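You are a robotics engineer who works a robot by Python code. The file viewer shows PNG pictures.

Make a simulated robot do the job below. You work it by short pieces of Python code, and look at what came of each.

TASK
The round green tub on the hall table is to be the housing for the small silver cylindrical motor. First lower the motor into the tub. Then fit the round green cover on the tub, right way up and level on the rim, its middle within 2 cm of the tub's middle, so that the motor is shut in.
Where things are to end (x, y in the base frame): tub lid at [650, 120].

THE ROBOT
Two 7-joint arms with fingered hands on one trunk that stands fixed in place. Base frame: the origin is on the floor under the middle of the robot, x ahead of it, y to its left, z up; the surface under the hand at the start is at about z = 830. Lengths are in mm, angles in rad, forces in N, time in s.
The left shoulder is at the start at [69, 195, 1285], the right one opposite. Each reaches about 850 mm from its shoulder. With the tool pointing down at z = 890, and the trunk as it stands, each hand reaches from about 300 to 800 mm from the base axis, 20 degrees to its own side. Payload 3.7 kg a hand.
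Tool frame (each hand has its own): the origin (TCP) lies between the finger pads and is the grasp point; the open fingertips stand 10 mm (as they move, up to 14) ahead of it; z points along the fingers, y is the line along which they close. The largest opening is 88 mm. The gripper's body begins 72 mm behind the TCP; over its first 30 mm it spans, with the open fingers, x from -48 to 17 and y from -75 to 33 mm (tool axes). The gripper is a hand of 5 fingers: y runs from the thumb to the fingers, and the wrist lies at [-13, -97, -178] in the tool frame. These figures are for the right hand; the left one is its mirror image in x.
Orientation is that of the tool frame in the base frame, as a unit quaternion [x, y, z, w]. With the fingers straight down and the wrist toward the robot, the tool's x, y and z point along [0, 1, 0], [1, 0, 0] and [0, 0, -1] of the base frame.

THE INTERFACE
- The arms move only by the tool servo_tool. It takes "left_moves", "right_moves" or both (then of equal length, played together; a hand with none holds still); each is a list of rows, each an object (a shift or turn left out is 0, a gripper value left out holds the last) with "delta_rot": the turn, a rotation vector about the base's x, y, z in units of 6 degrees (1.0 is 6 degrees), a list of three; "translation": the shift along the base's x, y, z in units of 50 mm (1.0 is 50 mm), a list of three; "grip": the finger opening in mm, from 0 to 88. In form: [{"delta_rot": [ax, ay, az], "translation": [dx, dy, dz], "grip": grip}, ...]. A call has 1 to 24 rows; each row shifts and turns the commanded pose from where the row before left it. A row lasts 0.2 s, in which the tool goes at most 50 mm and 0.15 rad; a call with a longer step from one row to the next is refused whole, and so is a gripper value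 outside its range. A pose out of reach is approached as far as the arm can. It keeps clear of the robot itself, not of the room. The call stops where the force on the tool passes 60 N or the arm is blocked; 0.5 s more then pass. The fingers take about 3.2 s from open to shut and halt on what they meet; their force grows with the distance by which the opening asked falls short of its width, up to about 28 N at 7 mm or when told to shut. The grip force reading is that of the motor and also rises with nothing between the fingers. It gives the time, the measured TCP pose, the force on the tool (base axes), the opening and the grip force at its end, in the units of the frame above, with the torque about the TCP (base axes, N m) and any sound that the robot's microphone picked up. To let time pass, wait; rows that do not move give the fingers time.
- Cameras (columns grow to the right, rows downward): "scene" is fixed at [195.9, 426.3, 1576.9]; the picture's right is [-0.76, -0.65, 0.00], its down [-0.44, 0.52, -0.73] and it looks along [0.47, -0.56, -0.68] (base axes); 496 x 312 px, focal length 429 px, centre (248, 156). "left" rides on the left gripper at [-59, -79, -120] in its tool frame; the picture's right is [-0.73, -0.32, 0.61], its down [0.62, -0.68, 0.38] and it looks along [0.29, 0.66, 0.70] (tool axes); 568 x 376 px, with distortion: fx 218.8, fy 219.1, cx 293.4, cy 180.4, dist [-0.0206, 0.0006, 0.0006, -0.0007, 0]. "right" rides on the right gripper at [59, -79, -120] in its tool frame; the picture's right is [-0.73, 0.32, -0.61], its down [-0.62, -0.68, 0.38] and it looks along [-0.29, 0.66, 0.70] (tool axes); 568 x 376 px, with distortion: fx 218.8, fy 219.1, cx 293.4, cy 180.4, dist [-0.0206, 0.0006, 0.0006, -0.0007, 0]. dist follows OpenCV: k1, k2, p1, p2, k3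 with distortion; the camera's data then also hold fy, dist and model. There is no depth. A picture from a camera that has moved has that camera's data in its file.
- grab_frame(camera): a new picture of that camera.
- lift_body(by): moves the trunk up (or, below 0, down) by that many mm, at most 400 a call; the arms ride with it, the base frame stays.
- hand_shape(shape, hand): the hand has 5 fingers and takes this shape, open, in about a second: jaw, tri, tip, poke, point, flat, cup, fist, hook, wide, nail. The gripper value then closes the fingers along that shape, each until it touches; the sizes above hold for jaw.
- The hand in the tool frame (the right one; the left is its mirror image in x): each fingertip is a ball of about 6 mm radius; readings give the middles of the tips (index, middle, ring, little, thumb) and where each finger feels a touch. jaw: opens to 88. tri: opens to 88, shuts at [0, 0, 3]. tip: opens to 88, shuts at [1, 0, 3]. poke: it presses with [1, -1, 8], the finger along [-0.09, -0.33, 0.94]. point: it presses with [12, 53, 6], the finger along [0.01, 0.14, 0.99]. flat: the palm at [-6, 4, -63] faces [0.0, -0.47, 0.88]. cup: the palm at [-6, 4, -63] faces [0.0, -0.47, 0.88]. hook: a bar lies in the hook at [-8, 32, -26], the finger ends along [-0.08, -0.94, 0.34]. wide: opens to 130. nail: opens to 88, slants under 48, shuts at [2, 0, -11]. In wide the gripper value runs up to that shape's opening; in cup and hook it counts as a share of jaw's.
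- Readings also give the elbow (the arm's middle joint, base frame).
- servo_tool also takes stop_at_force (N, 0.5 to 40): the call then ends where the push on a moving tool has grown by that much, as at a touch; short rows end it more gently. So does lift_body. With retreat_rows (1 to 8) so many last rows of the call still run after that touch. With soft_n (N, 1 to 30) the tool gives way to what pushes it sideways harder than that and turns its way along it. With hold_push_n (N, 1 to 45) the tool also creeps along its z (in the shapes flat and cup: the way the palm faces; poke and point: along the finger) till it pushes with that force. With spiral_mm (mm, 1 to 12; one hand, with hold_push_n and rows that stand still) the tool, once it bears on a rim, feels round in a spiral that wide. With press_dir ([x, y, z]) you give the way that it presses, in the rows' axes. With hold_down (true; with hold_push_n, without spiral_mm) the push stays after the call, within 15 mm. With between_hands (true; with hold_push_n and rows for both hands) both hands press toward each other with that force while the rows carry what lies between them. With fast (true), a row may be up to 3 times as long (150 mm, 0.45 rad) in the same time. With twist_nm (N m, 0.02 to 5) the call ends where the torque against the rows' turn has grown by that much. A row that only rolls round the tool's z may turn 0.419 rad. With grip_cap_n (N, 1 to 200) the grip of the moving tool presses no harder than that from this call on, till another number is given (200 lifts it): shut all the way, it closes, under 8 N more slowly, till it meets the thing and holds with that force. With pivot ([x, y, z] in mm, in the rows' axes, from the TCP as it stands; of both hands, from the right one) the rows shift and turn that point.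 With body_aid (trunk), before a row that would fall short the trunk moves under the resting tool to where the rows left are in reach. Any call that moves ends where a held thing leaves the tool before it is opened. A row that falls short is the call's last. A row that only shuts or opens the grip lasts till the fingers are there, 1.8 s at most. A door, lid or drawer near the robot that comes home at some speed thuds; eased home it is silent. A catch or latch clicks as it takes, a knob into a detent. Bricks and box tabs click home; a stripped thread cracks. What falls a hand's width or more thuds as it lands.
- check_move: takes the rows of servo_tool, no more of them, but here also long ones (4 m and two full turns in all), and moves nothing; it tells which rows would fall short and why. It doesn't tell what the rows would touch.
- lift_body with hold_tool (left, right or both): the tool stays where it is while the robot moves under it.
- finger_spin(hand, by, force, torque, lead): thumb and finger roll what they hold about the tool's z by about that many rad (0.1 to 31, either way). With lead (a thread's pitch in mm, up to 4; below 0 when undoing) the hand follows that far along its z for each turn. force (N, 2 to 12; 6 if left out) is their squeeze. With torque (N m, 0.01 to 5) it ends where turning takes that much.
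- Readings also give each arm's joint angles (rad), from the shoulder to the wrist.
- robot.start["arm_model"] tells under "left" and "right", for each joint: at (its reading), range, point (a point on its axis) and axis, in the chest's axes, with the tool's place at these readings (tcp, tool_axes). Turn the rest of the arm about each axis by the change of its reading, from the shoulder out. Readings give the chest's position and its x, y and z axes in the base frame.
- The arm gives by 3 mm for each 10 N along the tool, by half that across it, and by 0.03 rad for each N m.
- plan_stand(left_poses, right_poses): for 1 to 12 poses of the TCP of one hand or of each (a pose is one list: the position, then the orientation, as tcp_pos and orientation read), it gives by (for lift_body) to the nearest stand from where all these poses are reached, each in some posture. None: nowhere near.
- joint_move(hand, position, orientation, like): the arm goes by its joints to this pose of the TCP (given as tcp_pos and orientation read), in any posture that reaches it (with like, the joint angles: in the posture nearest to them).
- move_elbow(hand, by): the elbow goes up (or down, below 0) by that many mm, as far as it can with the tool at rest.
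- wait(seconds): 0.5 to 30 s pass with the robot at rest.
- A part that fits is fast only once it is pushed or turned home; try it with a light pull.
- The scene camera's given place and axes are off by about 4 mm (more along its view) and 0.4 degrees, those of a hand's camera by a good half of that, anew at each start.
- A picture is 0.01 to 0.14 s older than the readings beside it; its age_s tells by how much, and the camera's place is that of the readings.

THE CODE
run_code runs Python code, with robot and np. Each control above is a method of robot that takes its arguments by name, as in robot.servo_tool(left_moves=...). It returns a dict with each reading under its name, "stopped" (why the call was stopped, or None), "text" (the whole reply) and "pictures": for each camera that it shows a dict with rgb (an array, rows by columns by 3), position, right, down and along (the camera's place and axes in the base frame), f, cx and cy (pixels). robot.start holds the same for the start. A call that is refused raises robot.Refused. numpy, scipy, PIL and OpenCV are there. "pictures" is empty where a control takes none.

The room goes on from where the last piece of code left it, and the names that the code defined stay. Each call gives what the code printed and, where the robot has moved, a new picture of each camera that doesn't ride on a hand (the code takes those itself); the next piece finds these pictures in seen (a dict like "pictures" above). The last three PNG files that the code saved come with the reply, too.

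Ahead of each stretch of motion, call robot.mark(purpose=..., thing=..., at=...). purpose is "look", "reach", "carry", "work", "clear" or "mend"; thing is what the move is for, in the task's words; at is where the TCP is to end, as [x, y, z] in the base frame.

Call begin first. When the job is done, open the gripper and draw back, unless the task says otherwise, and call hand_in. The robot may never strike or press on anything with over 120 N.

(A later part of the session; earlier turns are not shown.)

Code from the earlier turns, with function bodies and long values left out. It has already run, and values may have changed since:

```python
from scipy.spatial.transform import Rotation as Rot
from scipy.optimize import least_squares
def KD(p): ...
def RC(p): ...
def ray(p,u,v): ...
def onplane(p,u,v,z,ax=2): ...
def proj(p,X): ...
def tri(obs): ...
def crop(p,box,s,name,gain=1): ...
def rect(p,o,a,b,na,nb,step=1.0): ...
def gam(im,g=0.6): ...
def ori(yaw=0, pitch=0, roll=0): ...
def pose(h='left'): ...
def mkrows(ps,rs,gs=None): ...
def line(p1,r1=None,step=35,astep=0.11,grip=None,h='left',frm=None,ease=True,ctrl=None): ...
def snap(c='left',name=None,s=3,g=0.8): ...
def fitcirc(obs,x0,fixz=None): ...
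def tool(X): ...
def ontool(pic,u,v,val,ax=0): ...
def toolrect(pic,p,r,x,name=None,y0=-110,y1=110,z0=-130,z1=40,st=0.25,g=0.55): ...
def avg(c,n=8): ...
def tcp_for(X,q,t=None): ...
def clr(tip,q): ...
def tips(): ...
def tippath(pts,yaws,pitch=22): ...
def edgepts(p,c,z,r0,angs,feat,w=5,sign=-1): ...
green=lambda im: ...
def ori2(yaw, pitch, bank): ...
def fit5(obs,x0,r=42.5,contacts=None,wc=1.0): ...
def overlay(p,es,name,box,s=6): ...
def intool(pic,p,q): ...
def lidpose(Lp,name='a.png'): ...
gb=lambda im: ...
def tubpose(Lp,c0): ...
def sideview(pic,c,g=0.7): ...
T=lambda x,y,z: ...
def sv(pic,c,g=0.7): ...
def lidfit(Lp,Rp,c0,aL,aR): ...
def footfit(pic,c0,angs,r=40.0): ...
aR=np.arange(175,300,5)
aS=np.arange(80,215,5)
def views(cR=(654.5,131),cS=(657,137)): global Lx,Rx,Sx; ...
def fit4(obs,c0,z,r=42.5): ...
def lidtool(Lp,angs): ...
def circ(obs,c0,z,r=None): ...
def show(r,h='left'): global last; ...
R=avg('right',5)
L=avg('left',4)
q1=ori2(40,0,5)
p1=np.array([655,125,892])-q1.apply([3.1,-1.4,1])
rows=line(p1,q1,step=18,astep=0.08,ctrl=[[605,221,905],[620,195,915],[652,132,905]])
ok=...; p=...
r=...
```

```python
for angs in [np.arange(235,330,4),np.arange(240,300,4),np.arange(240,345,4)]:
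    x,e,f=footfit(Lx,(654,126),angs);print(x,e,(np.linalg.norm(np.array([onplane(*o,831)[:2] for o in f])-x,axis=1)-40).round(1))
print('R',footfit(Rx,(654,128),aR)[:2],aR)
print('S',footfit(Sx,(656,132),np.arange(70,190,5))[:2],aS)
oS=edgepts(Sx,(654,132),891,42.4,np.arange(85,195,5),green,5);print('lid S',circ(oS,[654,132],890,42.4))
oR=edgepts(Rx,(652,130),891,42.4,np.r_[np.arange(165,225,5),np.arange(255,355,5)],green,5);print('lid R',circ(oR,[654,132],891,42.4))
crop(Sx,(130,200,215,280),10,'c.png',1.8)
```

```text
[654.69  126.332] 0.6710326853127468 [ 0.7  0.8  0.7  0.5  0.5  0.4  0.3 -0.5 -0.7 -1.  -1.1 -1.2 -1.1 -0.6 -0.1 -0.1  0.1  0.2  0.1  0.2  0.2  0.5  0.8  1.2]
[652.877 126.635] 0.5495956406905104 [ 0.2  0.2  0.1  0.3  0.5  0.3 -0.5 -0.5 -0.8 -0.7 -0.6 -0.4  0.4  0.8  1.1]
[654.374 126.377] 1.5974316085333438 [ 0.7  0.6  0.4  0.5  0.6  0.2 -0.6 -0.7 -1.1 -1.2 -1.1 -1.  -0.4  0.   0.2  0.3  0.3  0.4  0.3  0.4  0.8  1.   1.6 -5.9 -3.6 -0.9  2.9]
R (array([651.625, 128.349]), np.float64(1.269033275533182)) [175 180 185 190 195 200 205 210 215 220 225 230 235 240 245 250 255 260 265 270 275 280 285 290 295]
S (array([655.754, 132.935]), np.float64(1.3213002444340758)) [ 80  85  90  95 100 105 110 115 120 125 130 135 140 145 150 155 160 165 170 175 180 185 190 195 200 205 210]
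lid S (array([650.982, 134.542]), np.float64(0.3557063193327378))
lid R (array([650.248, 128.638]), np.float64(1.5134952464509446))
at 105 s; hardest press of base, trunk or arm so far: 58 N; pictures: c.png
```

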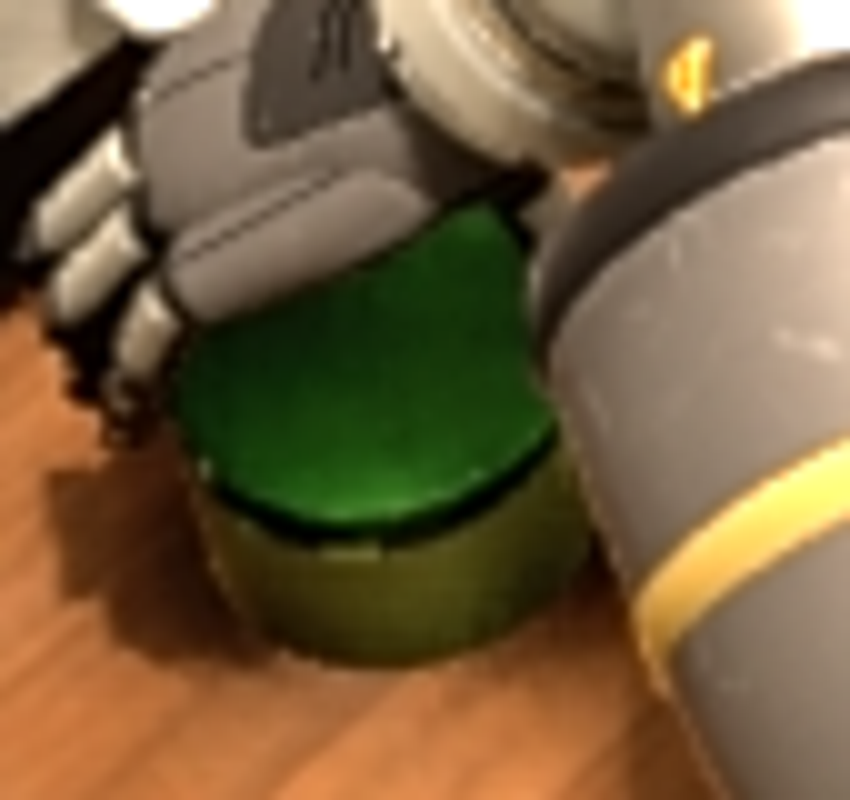

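```python
p,q=pose()
dq=Rot.from_rotvec([0.018,0.052,0]);q2=dq*q
cl=np.array([651.8,128.2,891.5]);tl=q.inv().apply(cl-p)
goal=np.array([654.5,126.8,884.5]);p2=goal-q2.apply(tl);print(tl,p2)
robot.mark(purpose='carry',thing='round green cover',at=[float(p2[0]),float(p2[1]),876])
r=robot.servo_tool(left_moves=line(p2+[-0.8,1.2,0],q2,step=3,astep=0.03),stop_at_force=3);show(r)
views((654.5,129),(656,132))
c,n,a=lidpose(Lx)
print('tub',footfit(Lx,(655,126),np.arange(235,330,4))[:2])
```

```text
[ 5.303 -1.666  1.112] [659.176 123.874 885.806]
time: 106.5
left_tcp_pos: [659.8, 123.8, 884.1]
left_orientation: [0.423, 0.906, -0.023, 0.013]
left_wrist_force: [0.5, 0.5, 0.9]
left_wrist_torque: [-0.01, 0.01, 0.02]
left_finger_gap: 78.7
left_gripper_force: 6.8
left_shape: wide
left_fingertips: [[-5.9, 41.7, 4.2], [8.8, 43.3, 3.7], [23.7, 40.8, 0.2], [35.6, 37.8, -12.5], [1.7, -47.4, 1.6]]
left_touch: [[-4.1, 38.3, 2.2], [9.6, 39.4, 3.4], [20.4, 36.1, 0.7], -, [0.7, -44.1, 3.0]]
left_joint angles: [0.792, 0.155, -0.623, 1.297, -0.065, -1.545, 1.21]
left_elbow: [310.1, 226.3, 1019.3]
left joints allow a turn about the tool's z of: [2.443, -1.047]
hardest press of base, trunk or arm so far: 58 N
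stops so far: 2
side dir [ 0.819 -0.573  0.   ] dist 291.17961810538867
side dir [-0.539 -0.842  0.   ] dist 546.1725917693051
in tool [ 4.303  1.685 -0.757  0.051 -0.037] 0.15546070944377952 base [655.749 125.974 883.211] normal [ 0.    -0.011  1.   ]
tub (array([654.532, 125.378]), np.float64(1.646977281110154))
at 107 s; hardest press of base, trunk or arm so far: 58 N; pictures: scene, a.png, b.png, c.png
```

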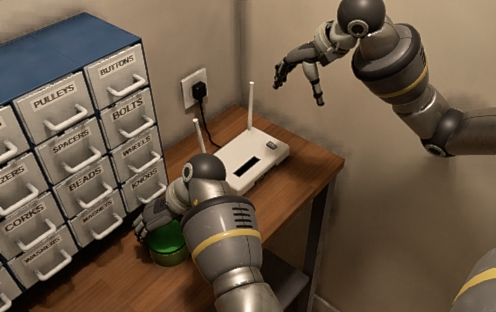

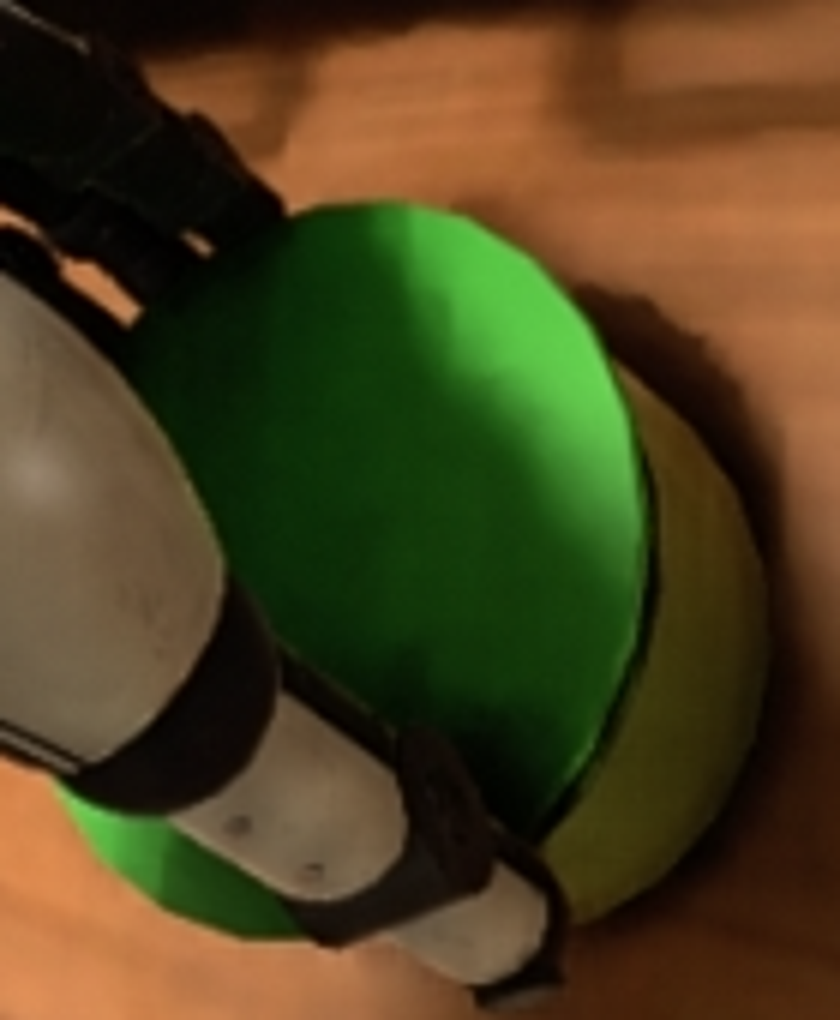

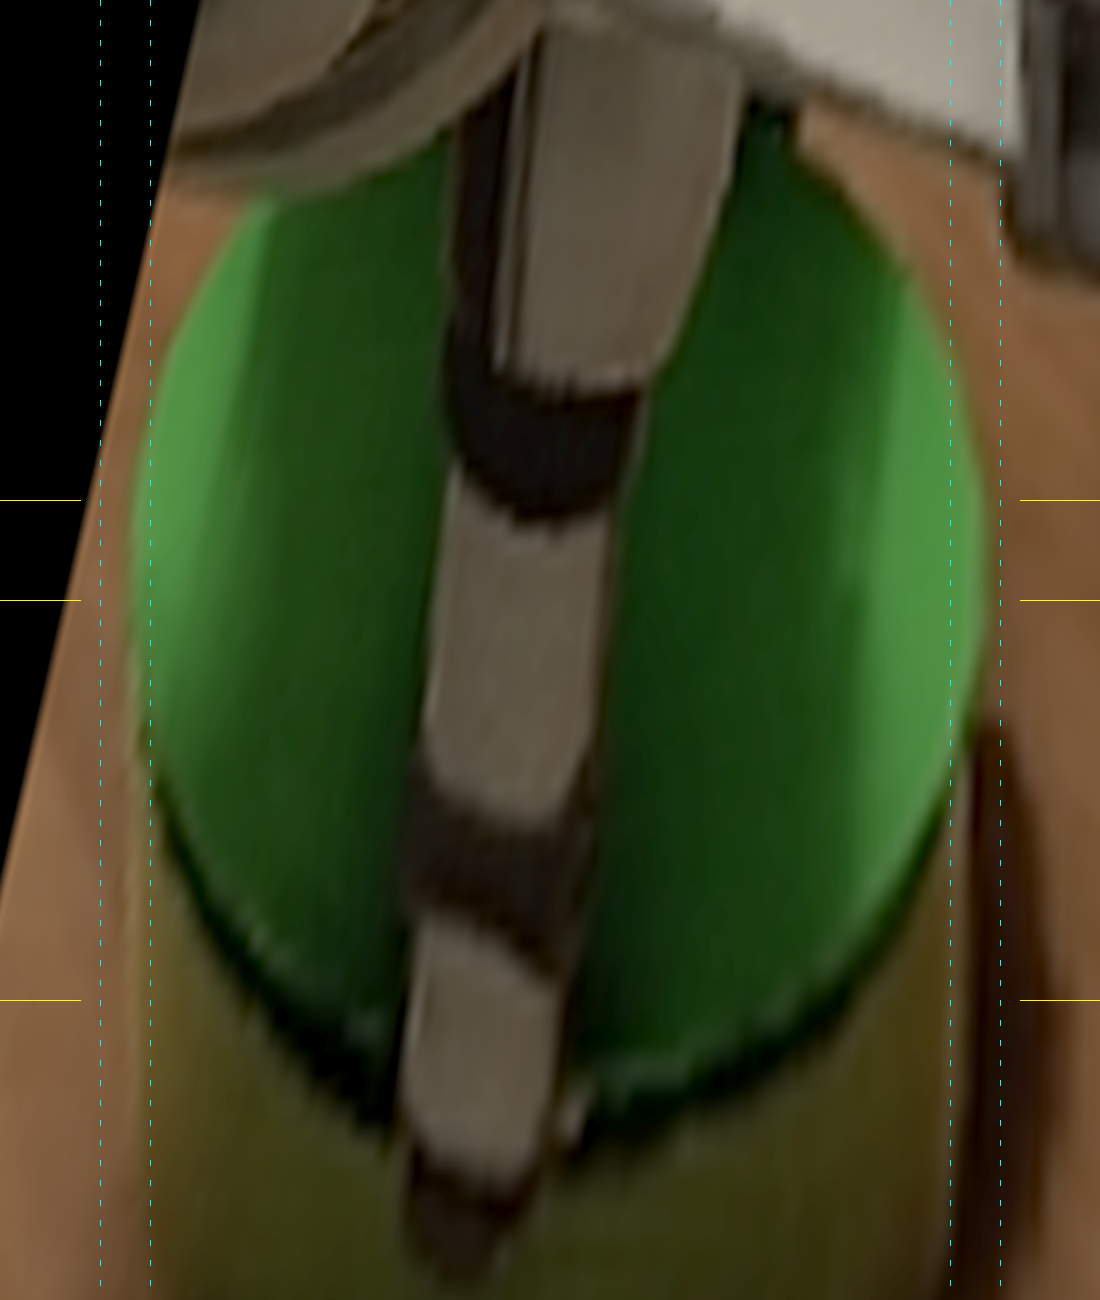

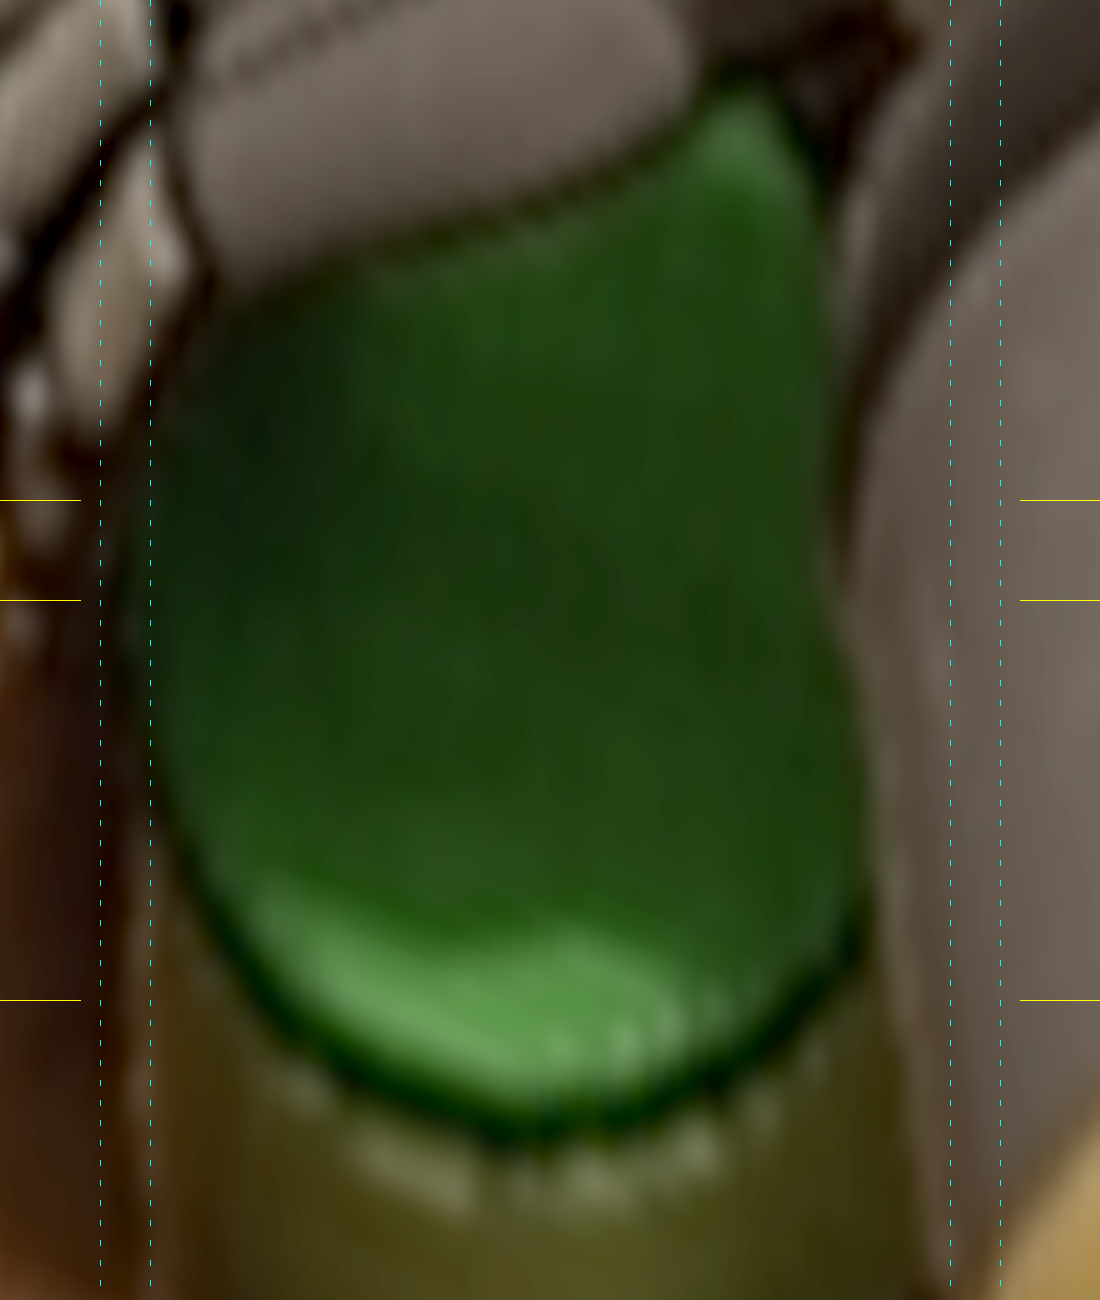

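```python
r=robot.servo_tool(left_moves=[T(-1.0,0.2,-1),T(0,0,-2.5),T(0,0,-2.5),T(0,0,-2),T(0,0,-2),T(0,0,-1.5),T(0,0,-1.5)],stop_at_force=4);show(r)
views((654.5,129),(656,132))
c,n,a=lidpose(Lx)
print('tub',footfit(Lx,(655,126),np.arange(235,315,4))[:2])
```

```text
time: 108.0
left_tcp_pos: [659.7, 123.6, 880.7]
left_orientation: [0.423, 0.906, -0.023, 0.013]
left_wrist_force: [0.2, 0.1, 2.0]
left_wrist_torque: [0.0, 0.04, -0.05]
left_finger_gap: 79.2
left_gripper_force: 6.8
left_shape: wide
left_fingertips: [[-5.9, 41.7, 4.2], [9.0, 42.8, 3.3], [23.7, 40.8, 0.2], [35.6, 37.8, -12.5], [-0.1, -48.3, 2.6]]
left_touch: [[-5.3, 37.9, 1.5], [9.4, 38.9, 2.4], [20.5, 36.7, 0.9], -, [1.1, -43.9, 1.4]]
left_joint angles: [0.785, 0.155, -0.623, 1.293, -0.068, -1.538, 1.211]
left_elbow: [307.2, 229.5, 1019.1]
left joints allow a turn about the tool's z of: [2.443, -1.047]
hardest press of base, trunk or arm so far: 58 N
stops so far: 2
stopped in row 5 (left hand): the force on the tool changed by as much as was asked; the commanded pose now lies on the row's line, as far along as the tool got
side dir [ 0.819 -0.574  0.   ] dist 291.2943013517429
side dir [-0.539 -0.842  0.   ] dist 546.1725917693051
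in tool [ 5.675  2.712 -0.537  0.053 -0.032] 0.1300397090630684 base [653.979 126.177 880.003] normal [ 0.005 -0.008  1.   ]
tub (array([654.664, 125.472]), np.float64(0.18940249380220112))
at 108 s; hardest press of base, trunk or arm so far: 58 N; pictures: scene, a.png, b.png, c.png
```

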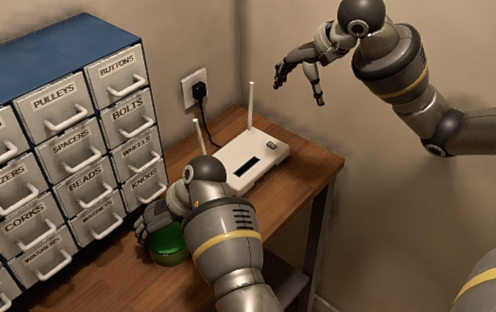

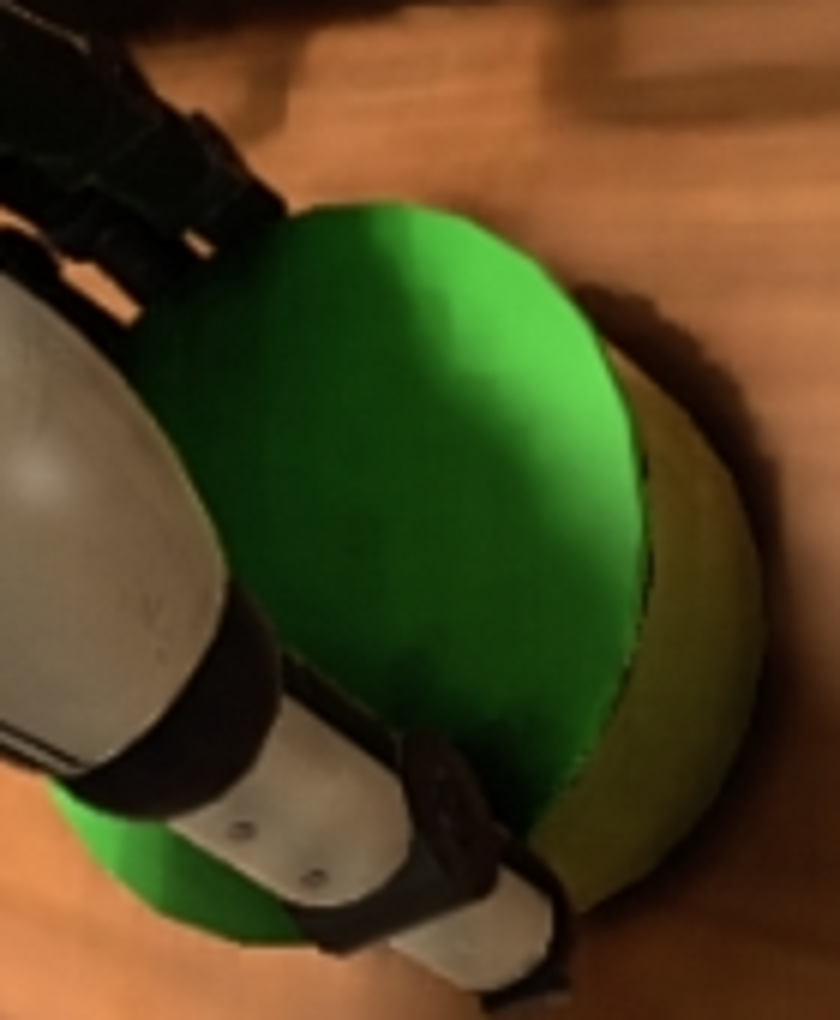

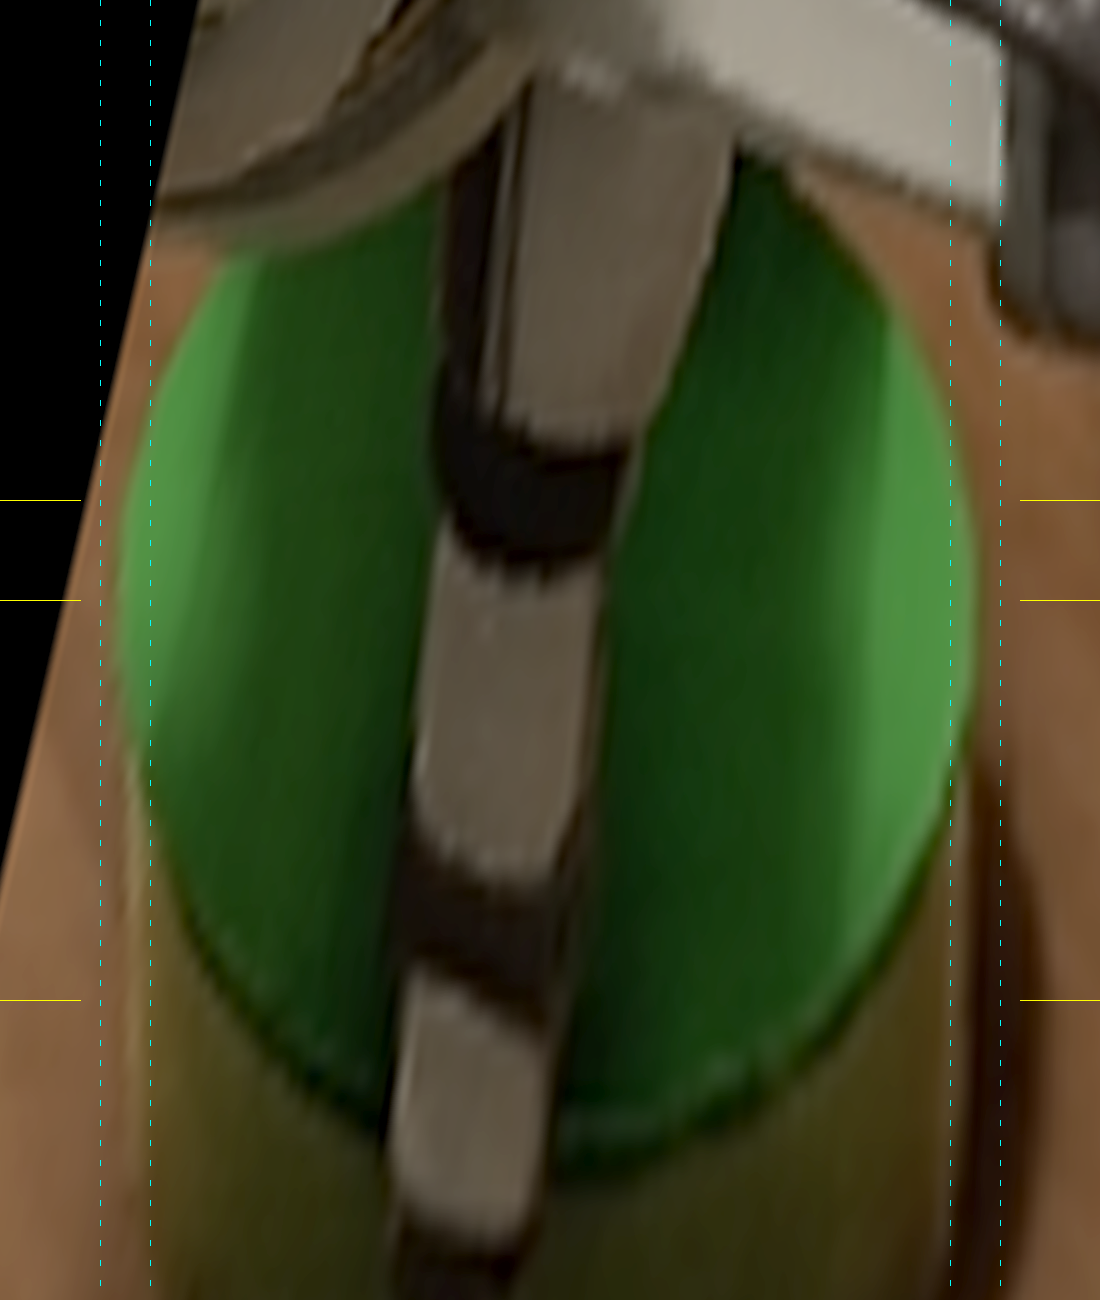

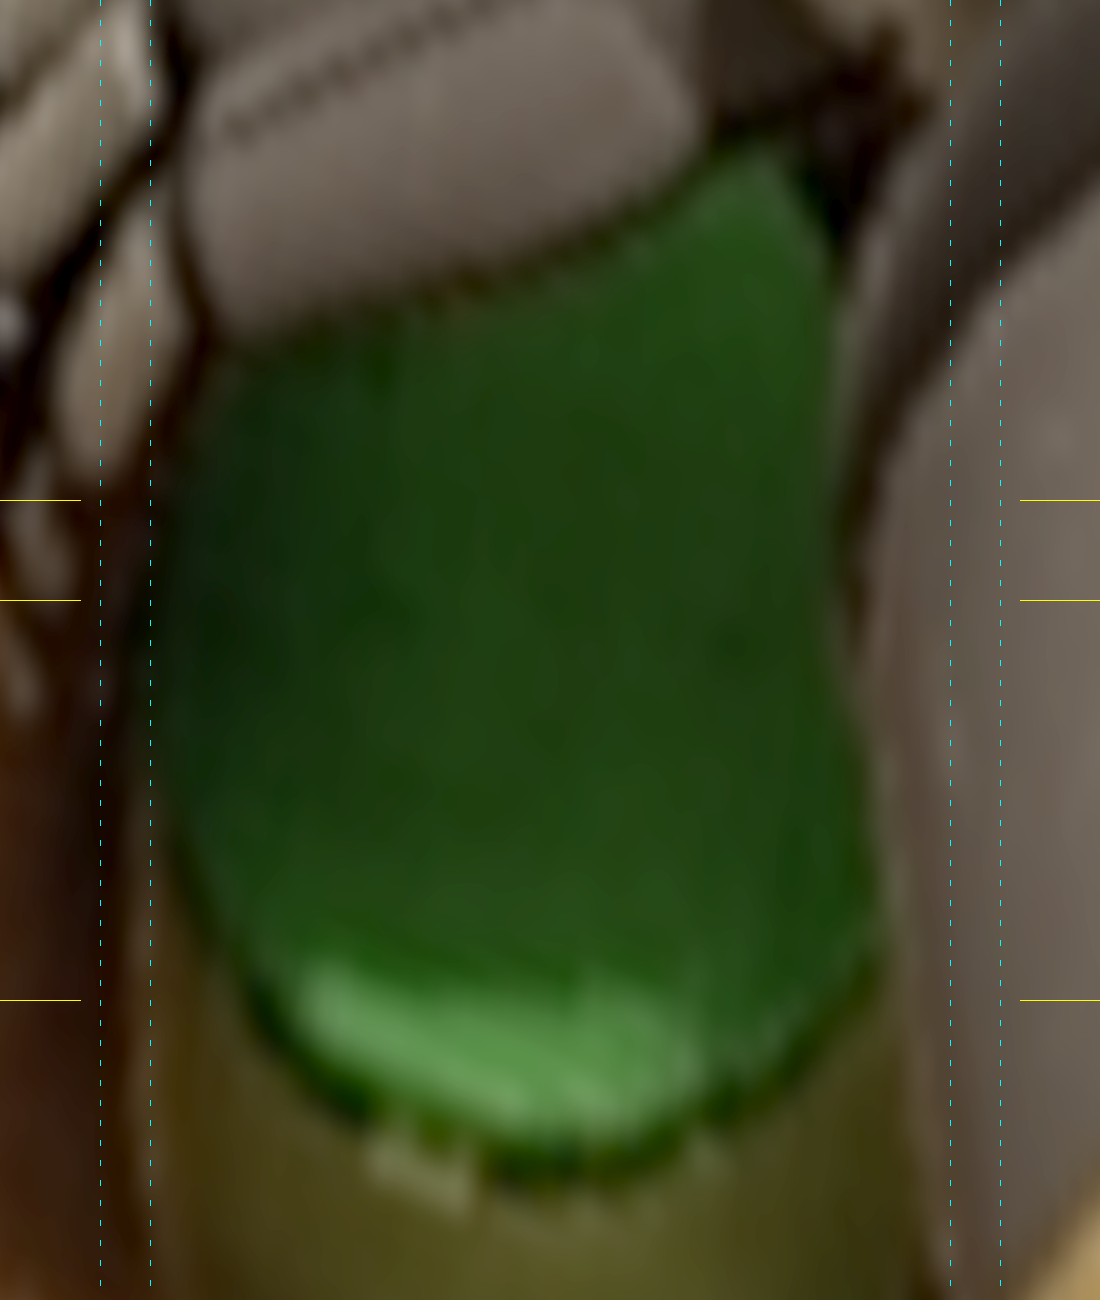

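```python
r=robot.grab_frame(camera='left');print(r.keys());print(r['text'][:600])
```

```text
dict_keys(['stopped', 'text', 'taken', 'pictures'])
taken
at 108 s; hardest press of base, trunk or arm so far: 58 N; pictures: none, as the robot has not moved
```

```python
Rx=avg('right',12)
o1=edgepts(R,(654.5,129),872,41.3,np.r_[np.arange(-25,140,4)],gb,5)
print('rim far outer',circ(o1,[654,129],872),circ(o1,[654,129],872,41.3))
lum=lambda im:im[...,1]
o2=edgepts(R,(654.5,129),872,41.3,np.r_[np.arange(170,310,4)],lum,4)
print('rim all',circ(o1+o2,[654,129],872))
o2i=edgepts(R,(654.5,129),872,39,np.r_[np.arange(0,360,4)],lum,4,sign=1)
print('rim inner',circ(o2i,[654,129],872))
ca=np.r_[np.arange(-30,12,3),np.arange(108,150,3)]
o3=edgepts(Rx,(654.5,129),881,42.4,ca,green,5)
print('cover far',circ(o3,[654,129],881),circ(o3,[654,129],881,42.5))
cb=np.r_[np.arange(160,208,3),np.arange(250,320,3)]
o4=edgepts(Rx,(654.5,129),879,42.4,cb,green,5)
print('cover near',circ(o4,[654,129],879),circ(o4,[654,129],879,42.5))
P_=np.array([onplane(*o,881)[:2] for o in o3]+[onplane(*o,879)[:2] for o in o4])
s=least_squares(lambda x:np.linalg.norm(P_-x[:2],axis=1)-x[2],[654,129,42],loss='soft_l1');print('cover all',s.x,np.sqrt(np.mean(s.fun**2)))
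overlay(R,o1+o2+o2i,'a.png',(0,45,110,135),9);overlay(Rx,o3+o4,'b.png',(0,45,110,135),9)
```

```text
rim far outer (array([653.541, 128.046,  41.097]), np.float64(0.47614108824043977)) (array([653.403, 127.83 ]), np.float64(0.482370892145908))
rim all (array([653.369, 127.985,  41.19 ]), np.float64(0.3914287027571573))
rim inner (array([653.009, 127.695,  38.67 ]), np.float64(0.19867784146705778))
cover far (array([651.294, 125.227,  42.49 ]), np.float64(0.30677173587451645)) (array([651.283, 125.215]), np.float64(0.30677796133323765))
cover near (array([652.246, 126.668,  41.903]), np.float64(0.1914056523074365)) (array([652.7  , 127.417]), np.float64(0.3092886160249082))
cover all [652.142 126.426  41.754] 0.27931791035766657
at 108 s; hardest press of base, trunk or arm so far: 58 N; pictures: a.png, b.png
```

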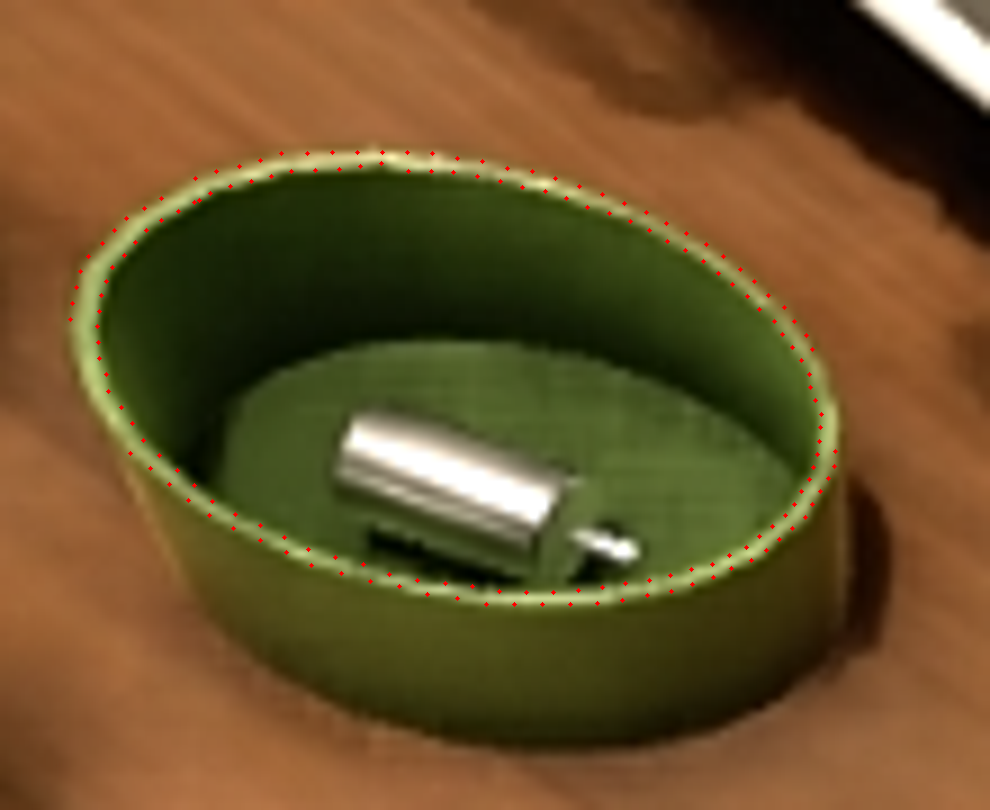

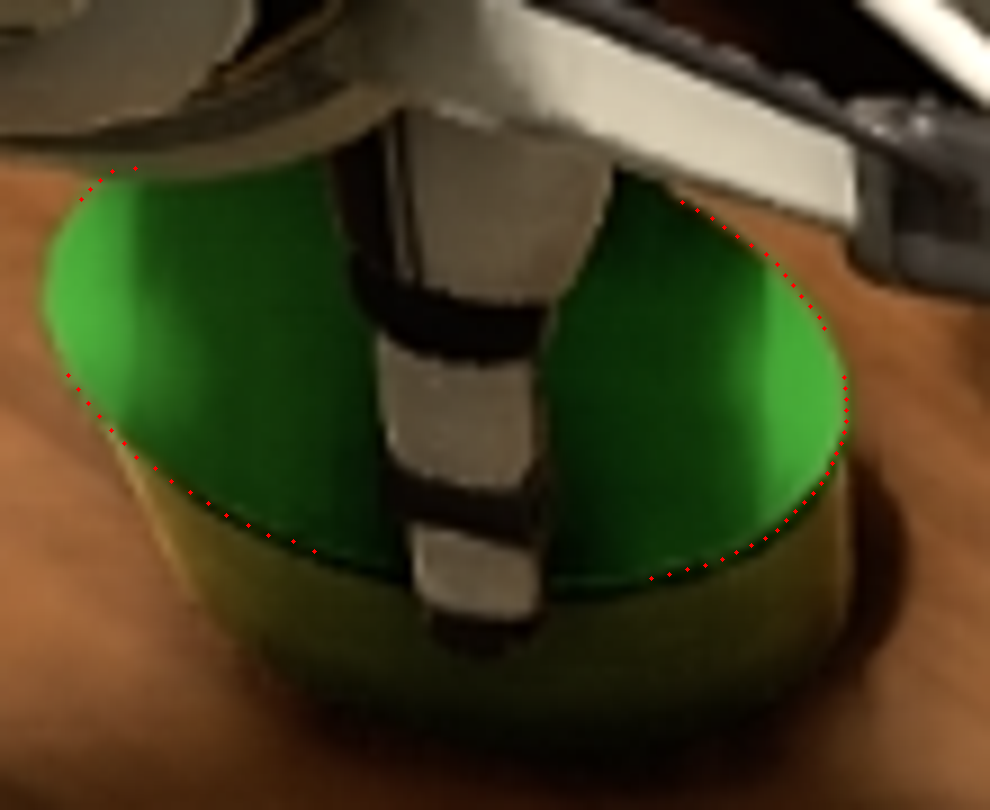

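```python
robot.mark(purpose='work',thing='round green cover',at=[660.5,125.3,874])
r=robot.servo_tool(left_moves=[T(0.4,0.7,1.5),T(0.6,1.0,0),T(0,0,-1.5),T(0,0,-2),T(0,0,-2),T(0,0,-2),T(0,0,-1.5),T(0,0,-1.5),T(0,0,-1)],stop_at_force=5);show(r)
views((654.5,129),(656,132))
c,n,a=lidpose(Lx)
print('tub',footfit(Lx,(655,126),np.arange(235,315,4))[:2])
o3=edgepts(Rx,(652,127),881,42.4,np.r_[ca,cb],green,9);print('cover R',circ(o3,[654,129],881))
```

```text
time: 109.9
left_tcp_pos: [659.1, 125.4, 879.3]
left_orientation: [0.422, 0.906, -0.024, 0.014]
left_wrist_force: [-0.7, -0.8, 2.9]
left_wrist_torque: [-0.03, 0.02, 0.01]
left_finger_gap: 80.2
left_gripper_force: 7.5
left_shape: wide
left_fingertips: [[-5.9, 41.7, 4.2], [8.5, 42.6, 4.1], [23.0, 40.4, -0.3], [35.6, 37.8, -12.5], [-0.1, -48.3, 2.6]]
left_touch: [[-5.1, 38.0, 0.8], [8.2, 39.0, 2.1], [20.7, 36.2, 1.1], -, [1.7, -44.0, 2.1]]
left_joint angles: [0.785, 0.157, -0.62, 1.292, -0.068, -1.534, 1.208]
left_elbow: [309.4, 230.3, 1020.4]
left joints allow a turn about the tool's z of: [2.269, -1.047]
hardest press of base, trunk or arm so far: 58 N
stops so far: 2
stopped in row 7 (left hand): the force on the tool changed by as much as was asked; the commanded pose now lies on the row's line, as far along as the tool got
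side dir [ 0.819 -0.574  0.   ] dist 291.4909604087235
side dir [-0.539 -0.842  0.   ] dist 546.1725917693051
in tool [ 4.494  2.89  -0.681  0.061 -0.044] 0.1631590157021621 base [654.    126.94  878.506] normal [ 0.001 -0.019  1.   ]
tub (array([653.951, 125.103]), np.float64(0.5393726969028195))
cover R (array([651.838, 127.141,  42.211]), np.float64(0.2778932235646336))
at 110 s; hardest press of base, trunk or arm so far: 58 N; pictures: scene, a.png, b.png, c.png
```

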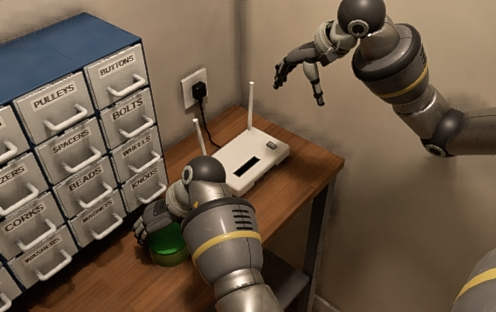

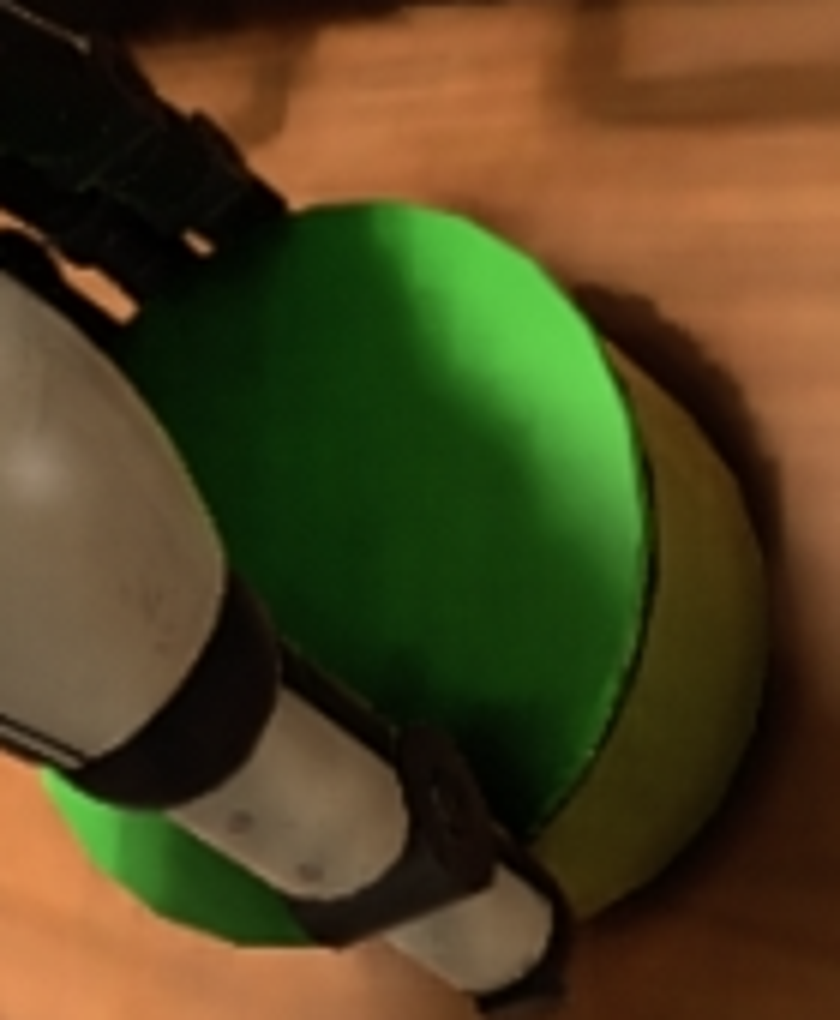

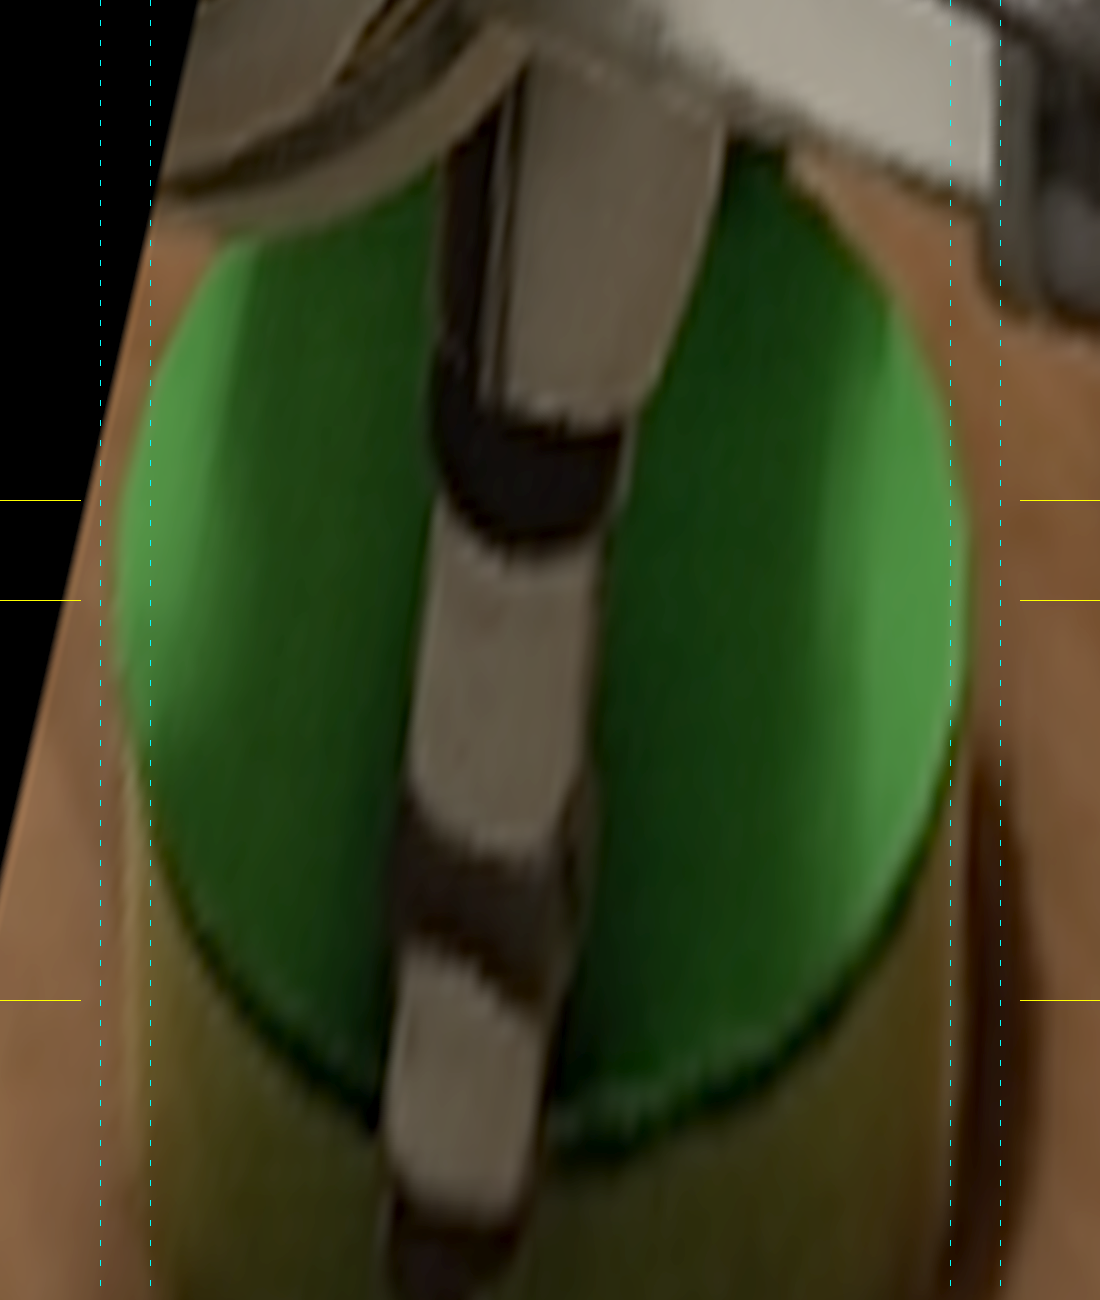

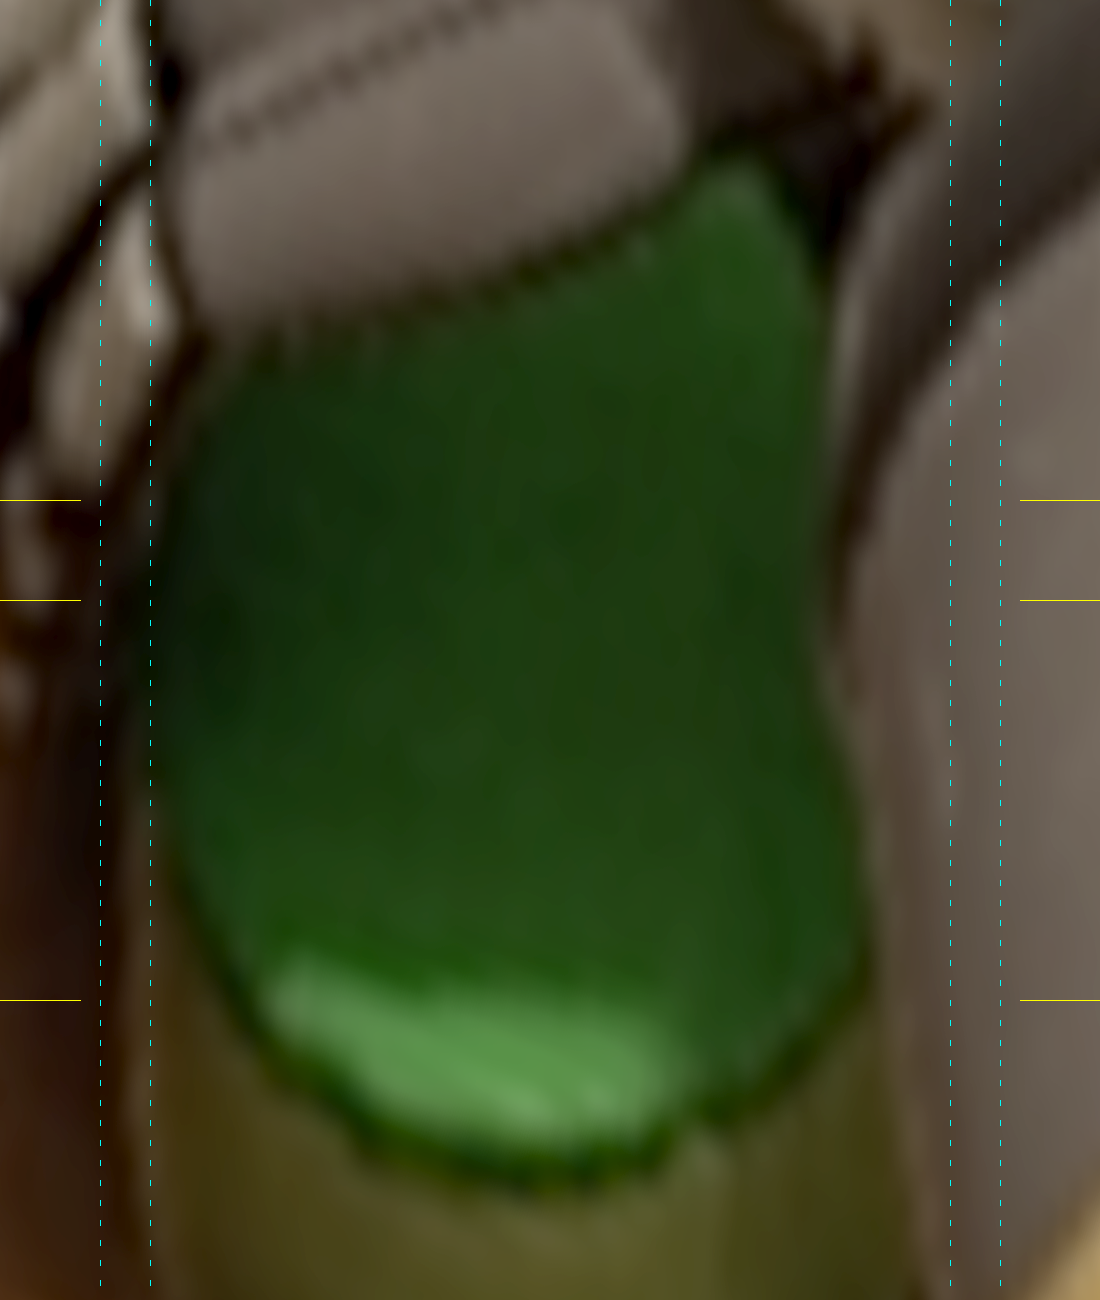

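```python
Rold=Rx;Lold=Lx;Sold=Sx
robot.mark(purpose='work',thing='round green cover',at=[659,125,879])
r=robot.servo_tool(left_moves=[{'grip':94},{},{}]);show(r)
views((654.5,129),(656,132))
c,n,a=lidpose(Lx)
print('tub',footfit(Lx,(655,126),np.arange(245,315,4))[:2])
o3=edgepts(Rx,(652,127),881,42.4,np.r_[ca,cb],green,9);print('cover R',circ(o3,[654,129],881))
```

```text
time: 111.6
left_tcp_pos: [659.4, 126.2, 877.5]
left_orientation: [0.423, 0.906, -0.024, 0.013]
left_wrist_force: [0.4, -0.8, -0.5]
left_mean force: [0.0, -0.2, 0.74]
left_wrist_torque: [0.02, 0.03, -0.01]
left_finger_gap: 94.4
left_gripper_force: 0.0
left_shape: wide
left_fingertips: [[-4.8, 52.0, 1.4], [8.8, 53.2, 1.9], [22.9, 52.9, -2.4], [35.9, 50.5, -18.7], [0.1, -54.2, -0.4]]
left_joint angles: [0.784, 0.157, -0.621, 1.292, -0.07, -1.532, 1.21]
left_elbow: [306.6, 231.4, 1020.3]
left joints allow a turn about the tool's z of: [2.269, -1.047]
hardest press of base, trunk or arm so far: 58 N
stops so far: 2
side dir [ 0.819 -0.573  0.   ] dist 291.17961810538867
side dir [-0.539 -0.842  0.   ] dist 546.1725917693051
in tool [ 3.893  3.861  2.541  0.049 -0.038] 0.1297712216178037 base [653.932 126.842 879.992] normal [-0.001 -0.008  1.   ]
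tub (array([654.297, 125.37 ]), np.float64(0.18163864780808806))
cover R (array([651.905, 127.327,  42.367]), np.float64(0.33358720309355655))
at 112 s; hardest press of base, trunk or arm so far: 58 N; pictures: scene, a.png, b.png, c.png
```

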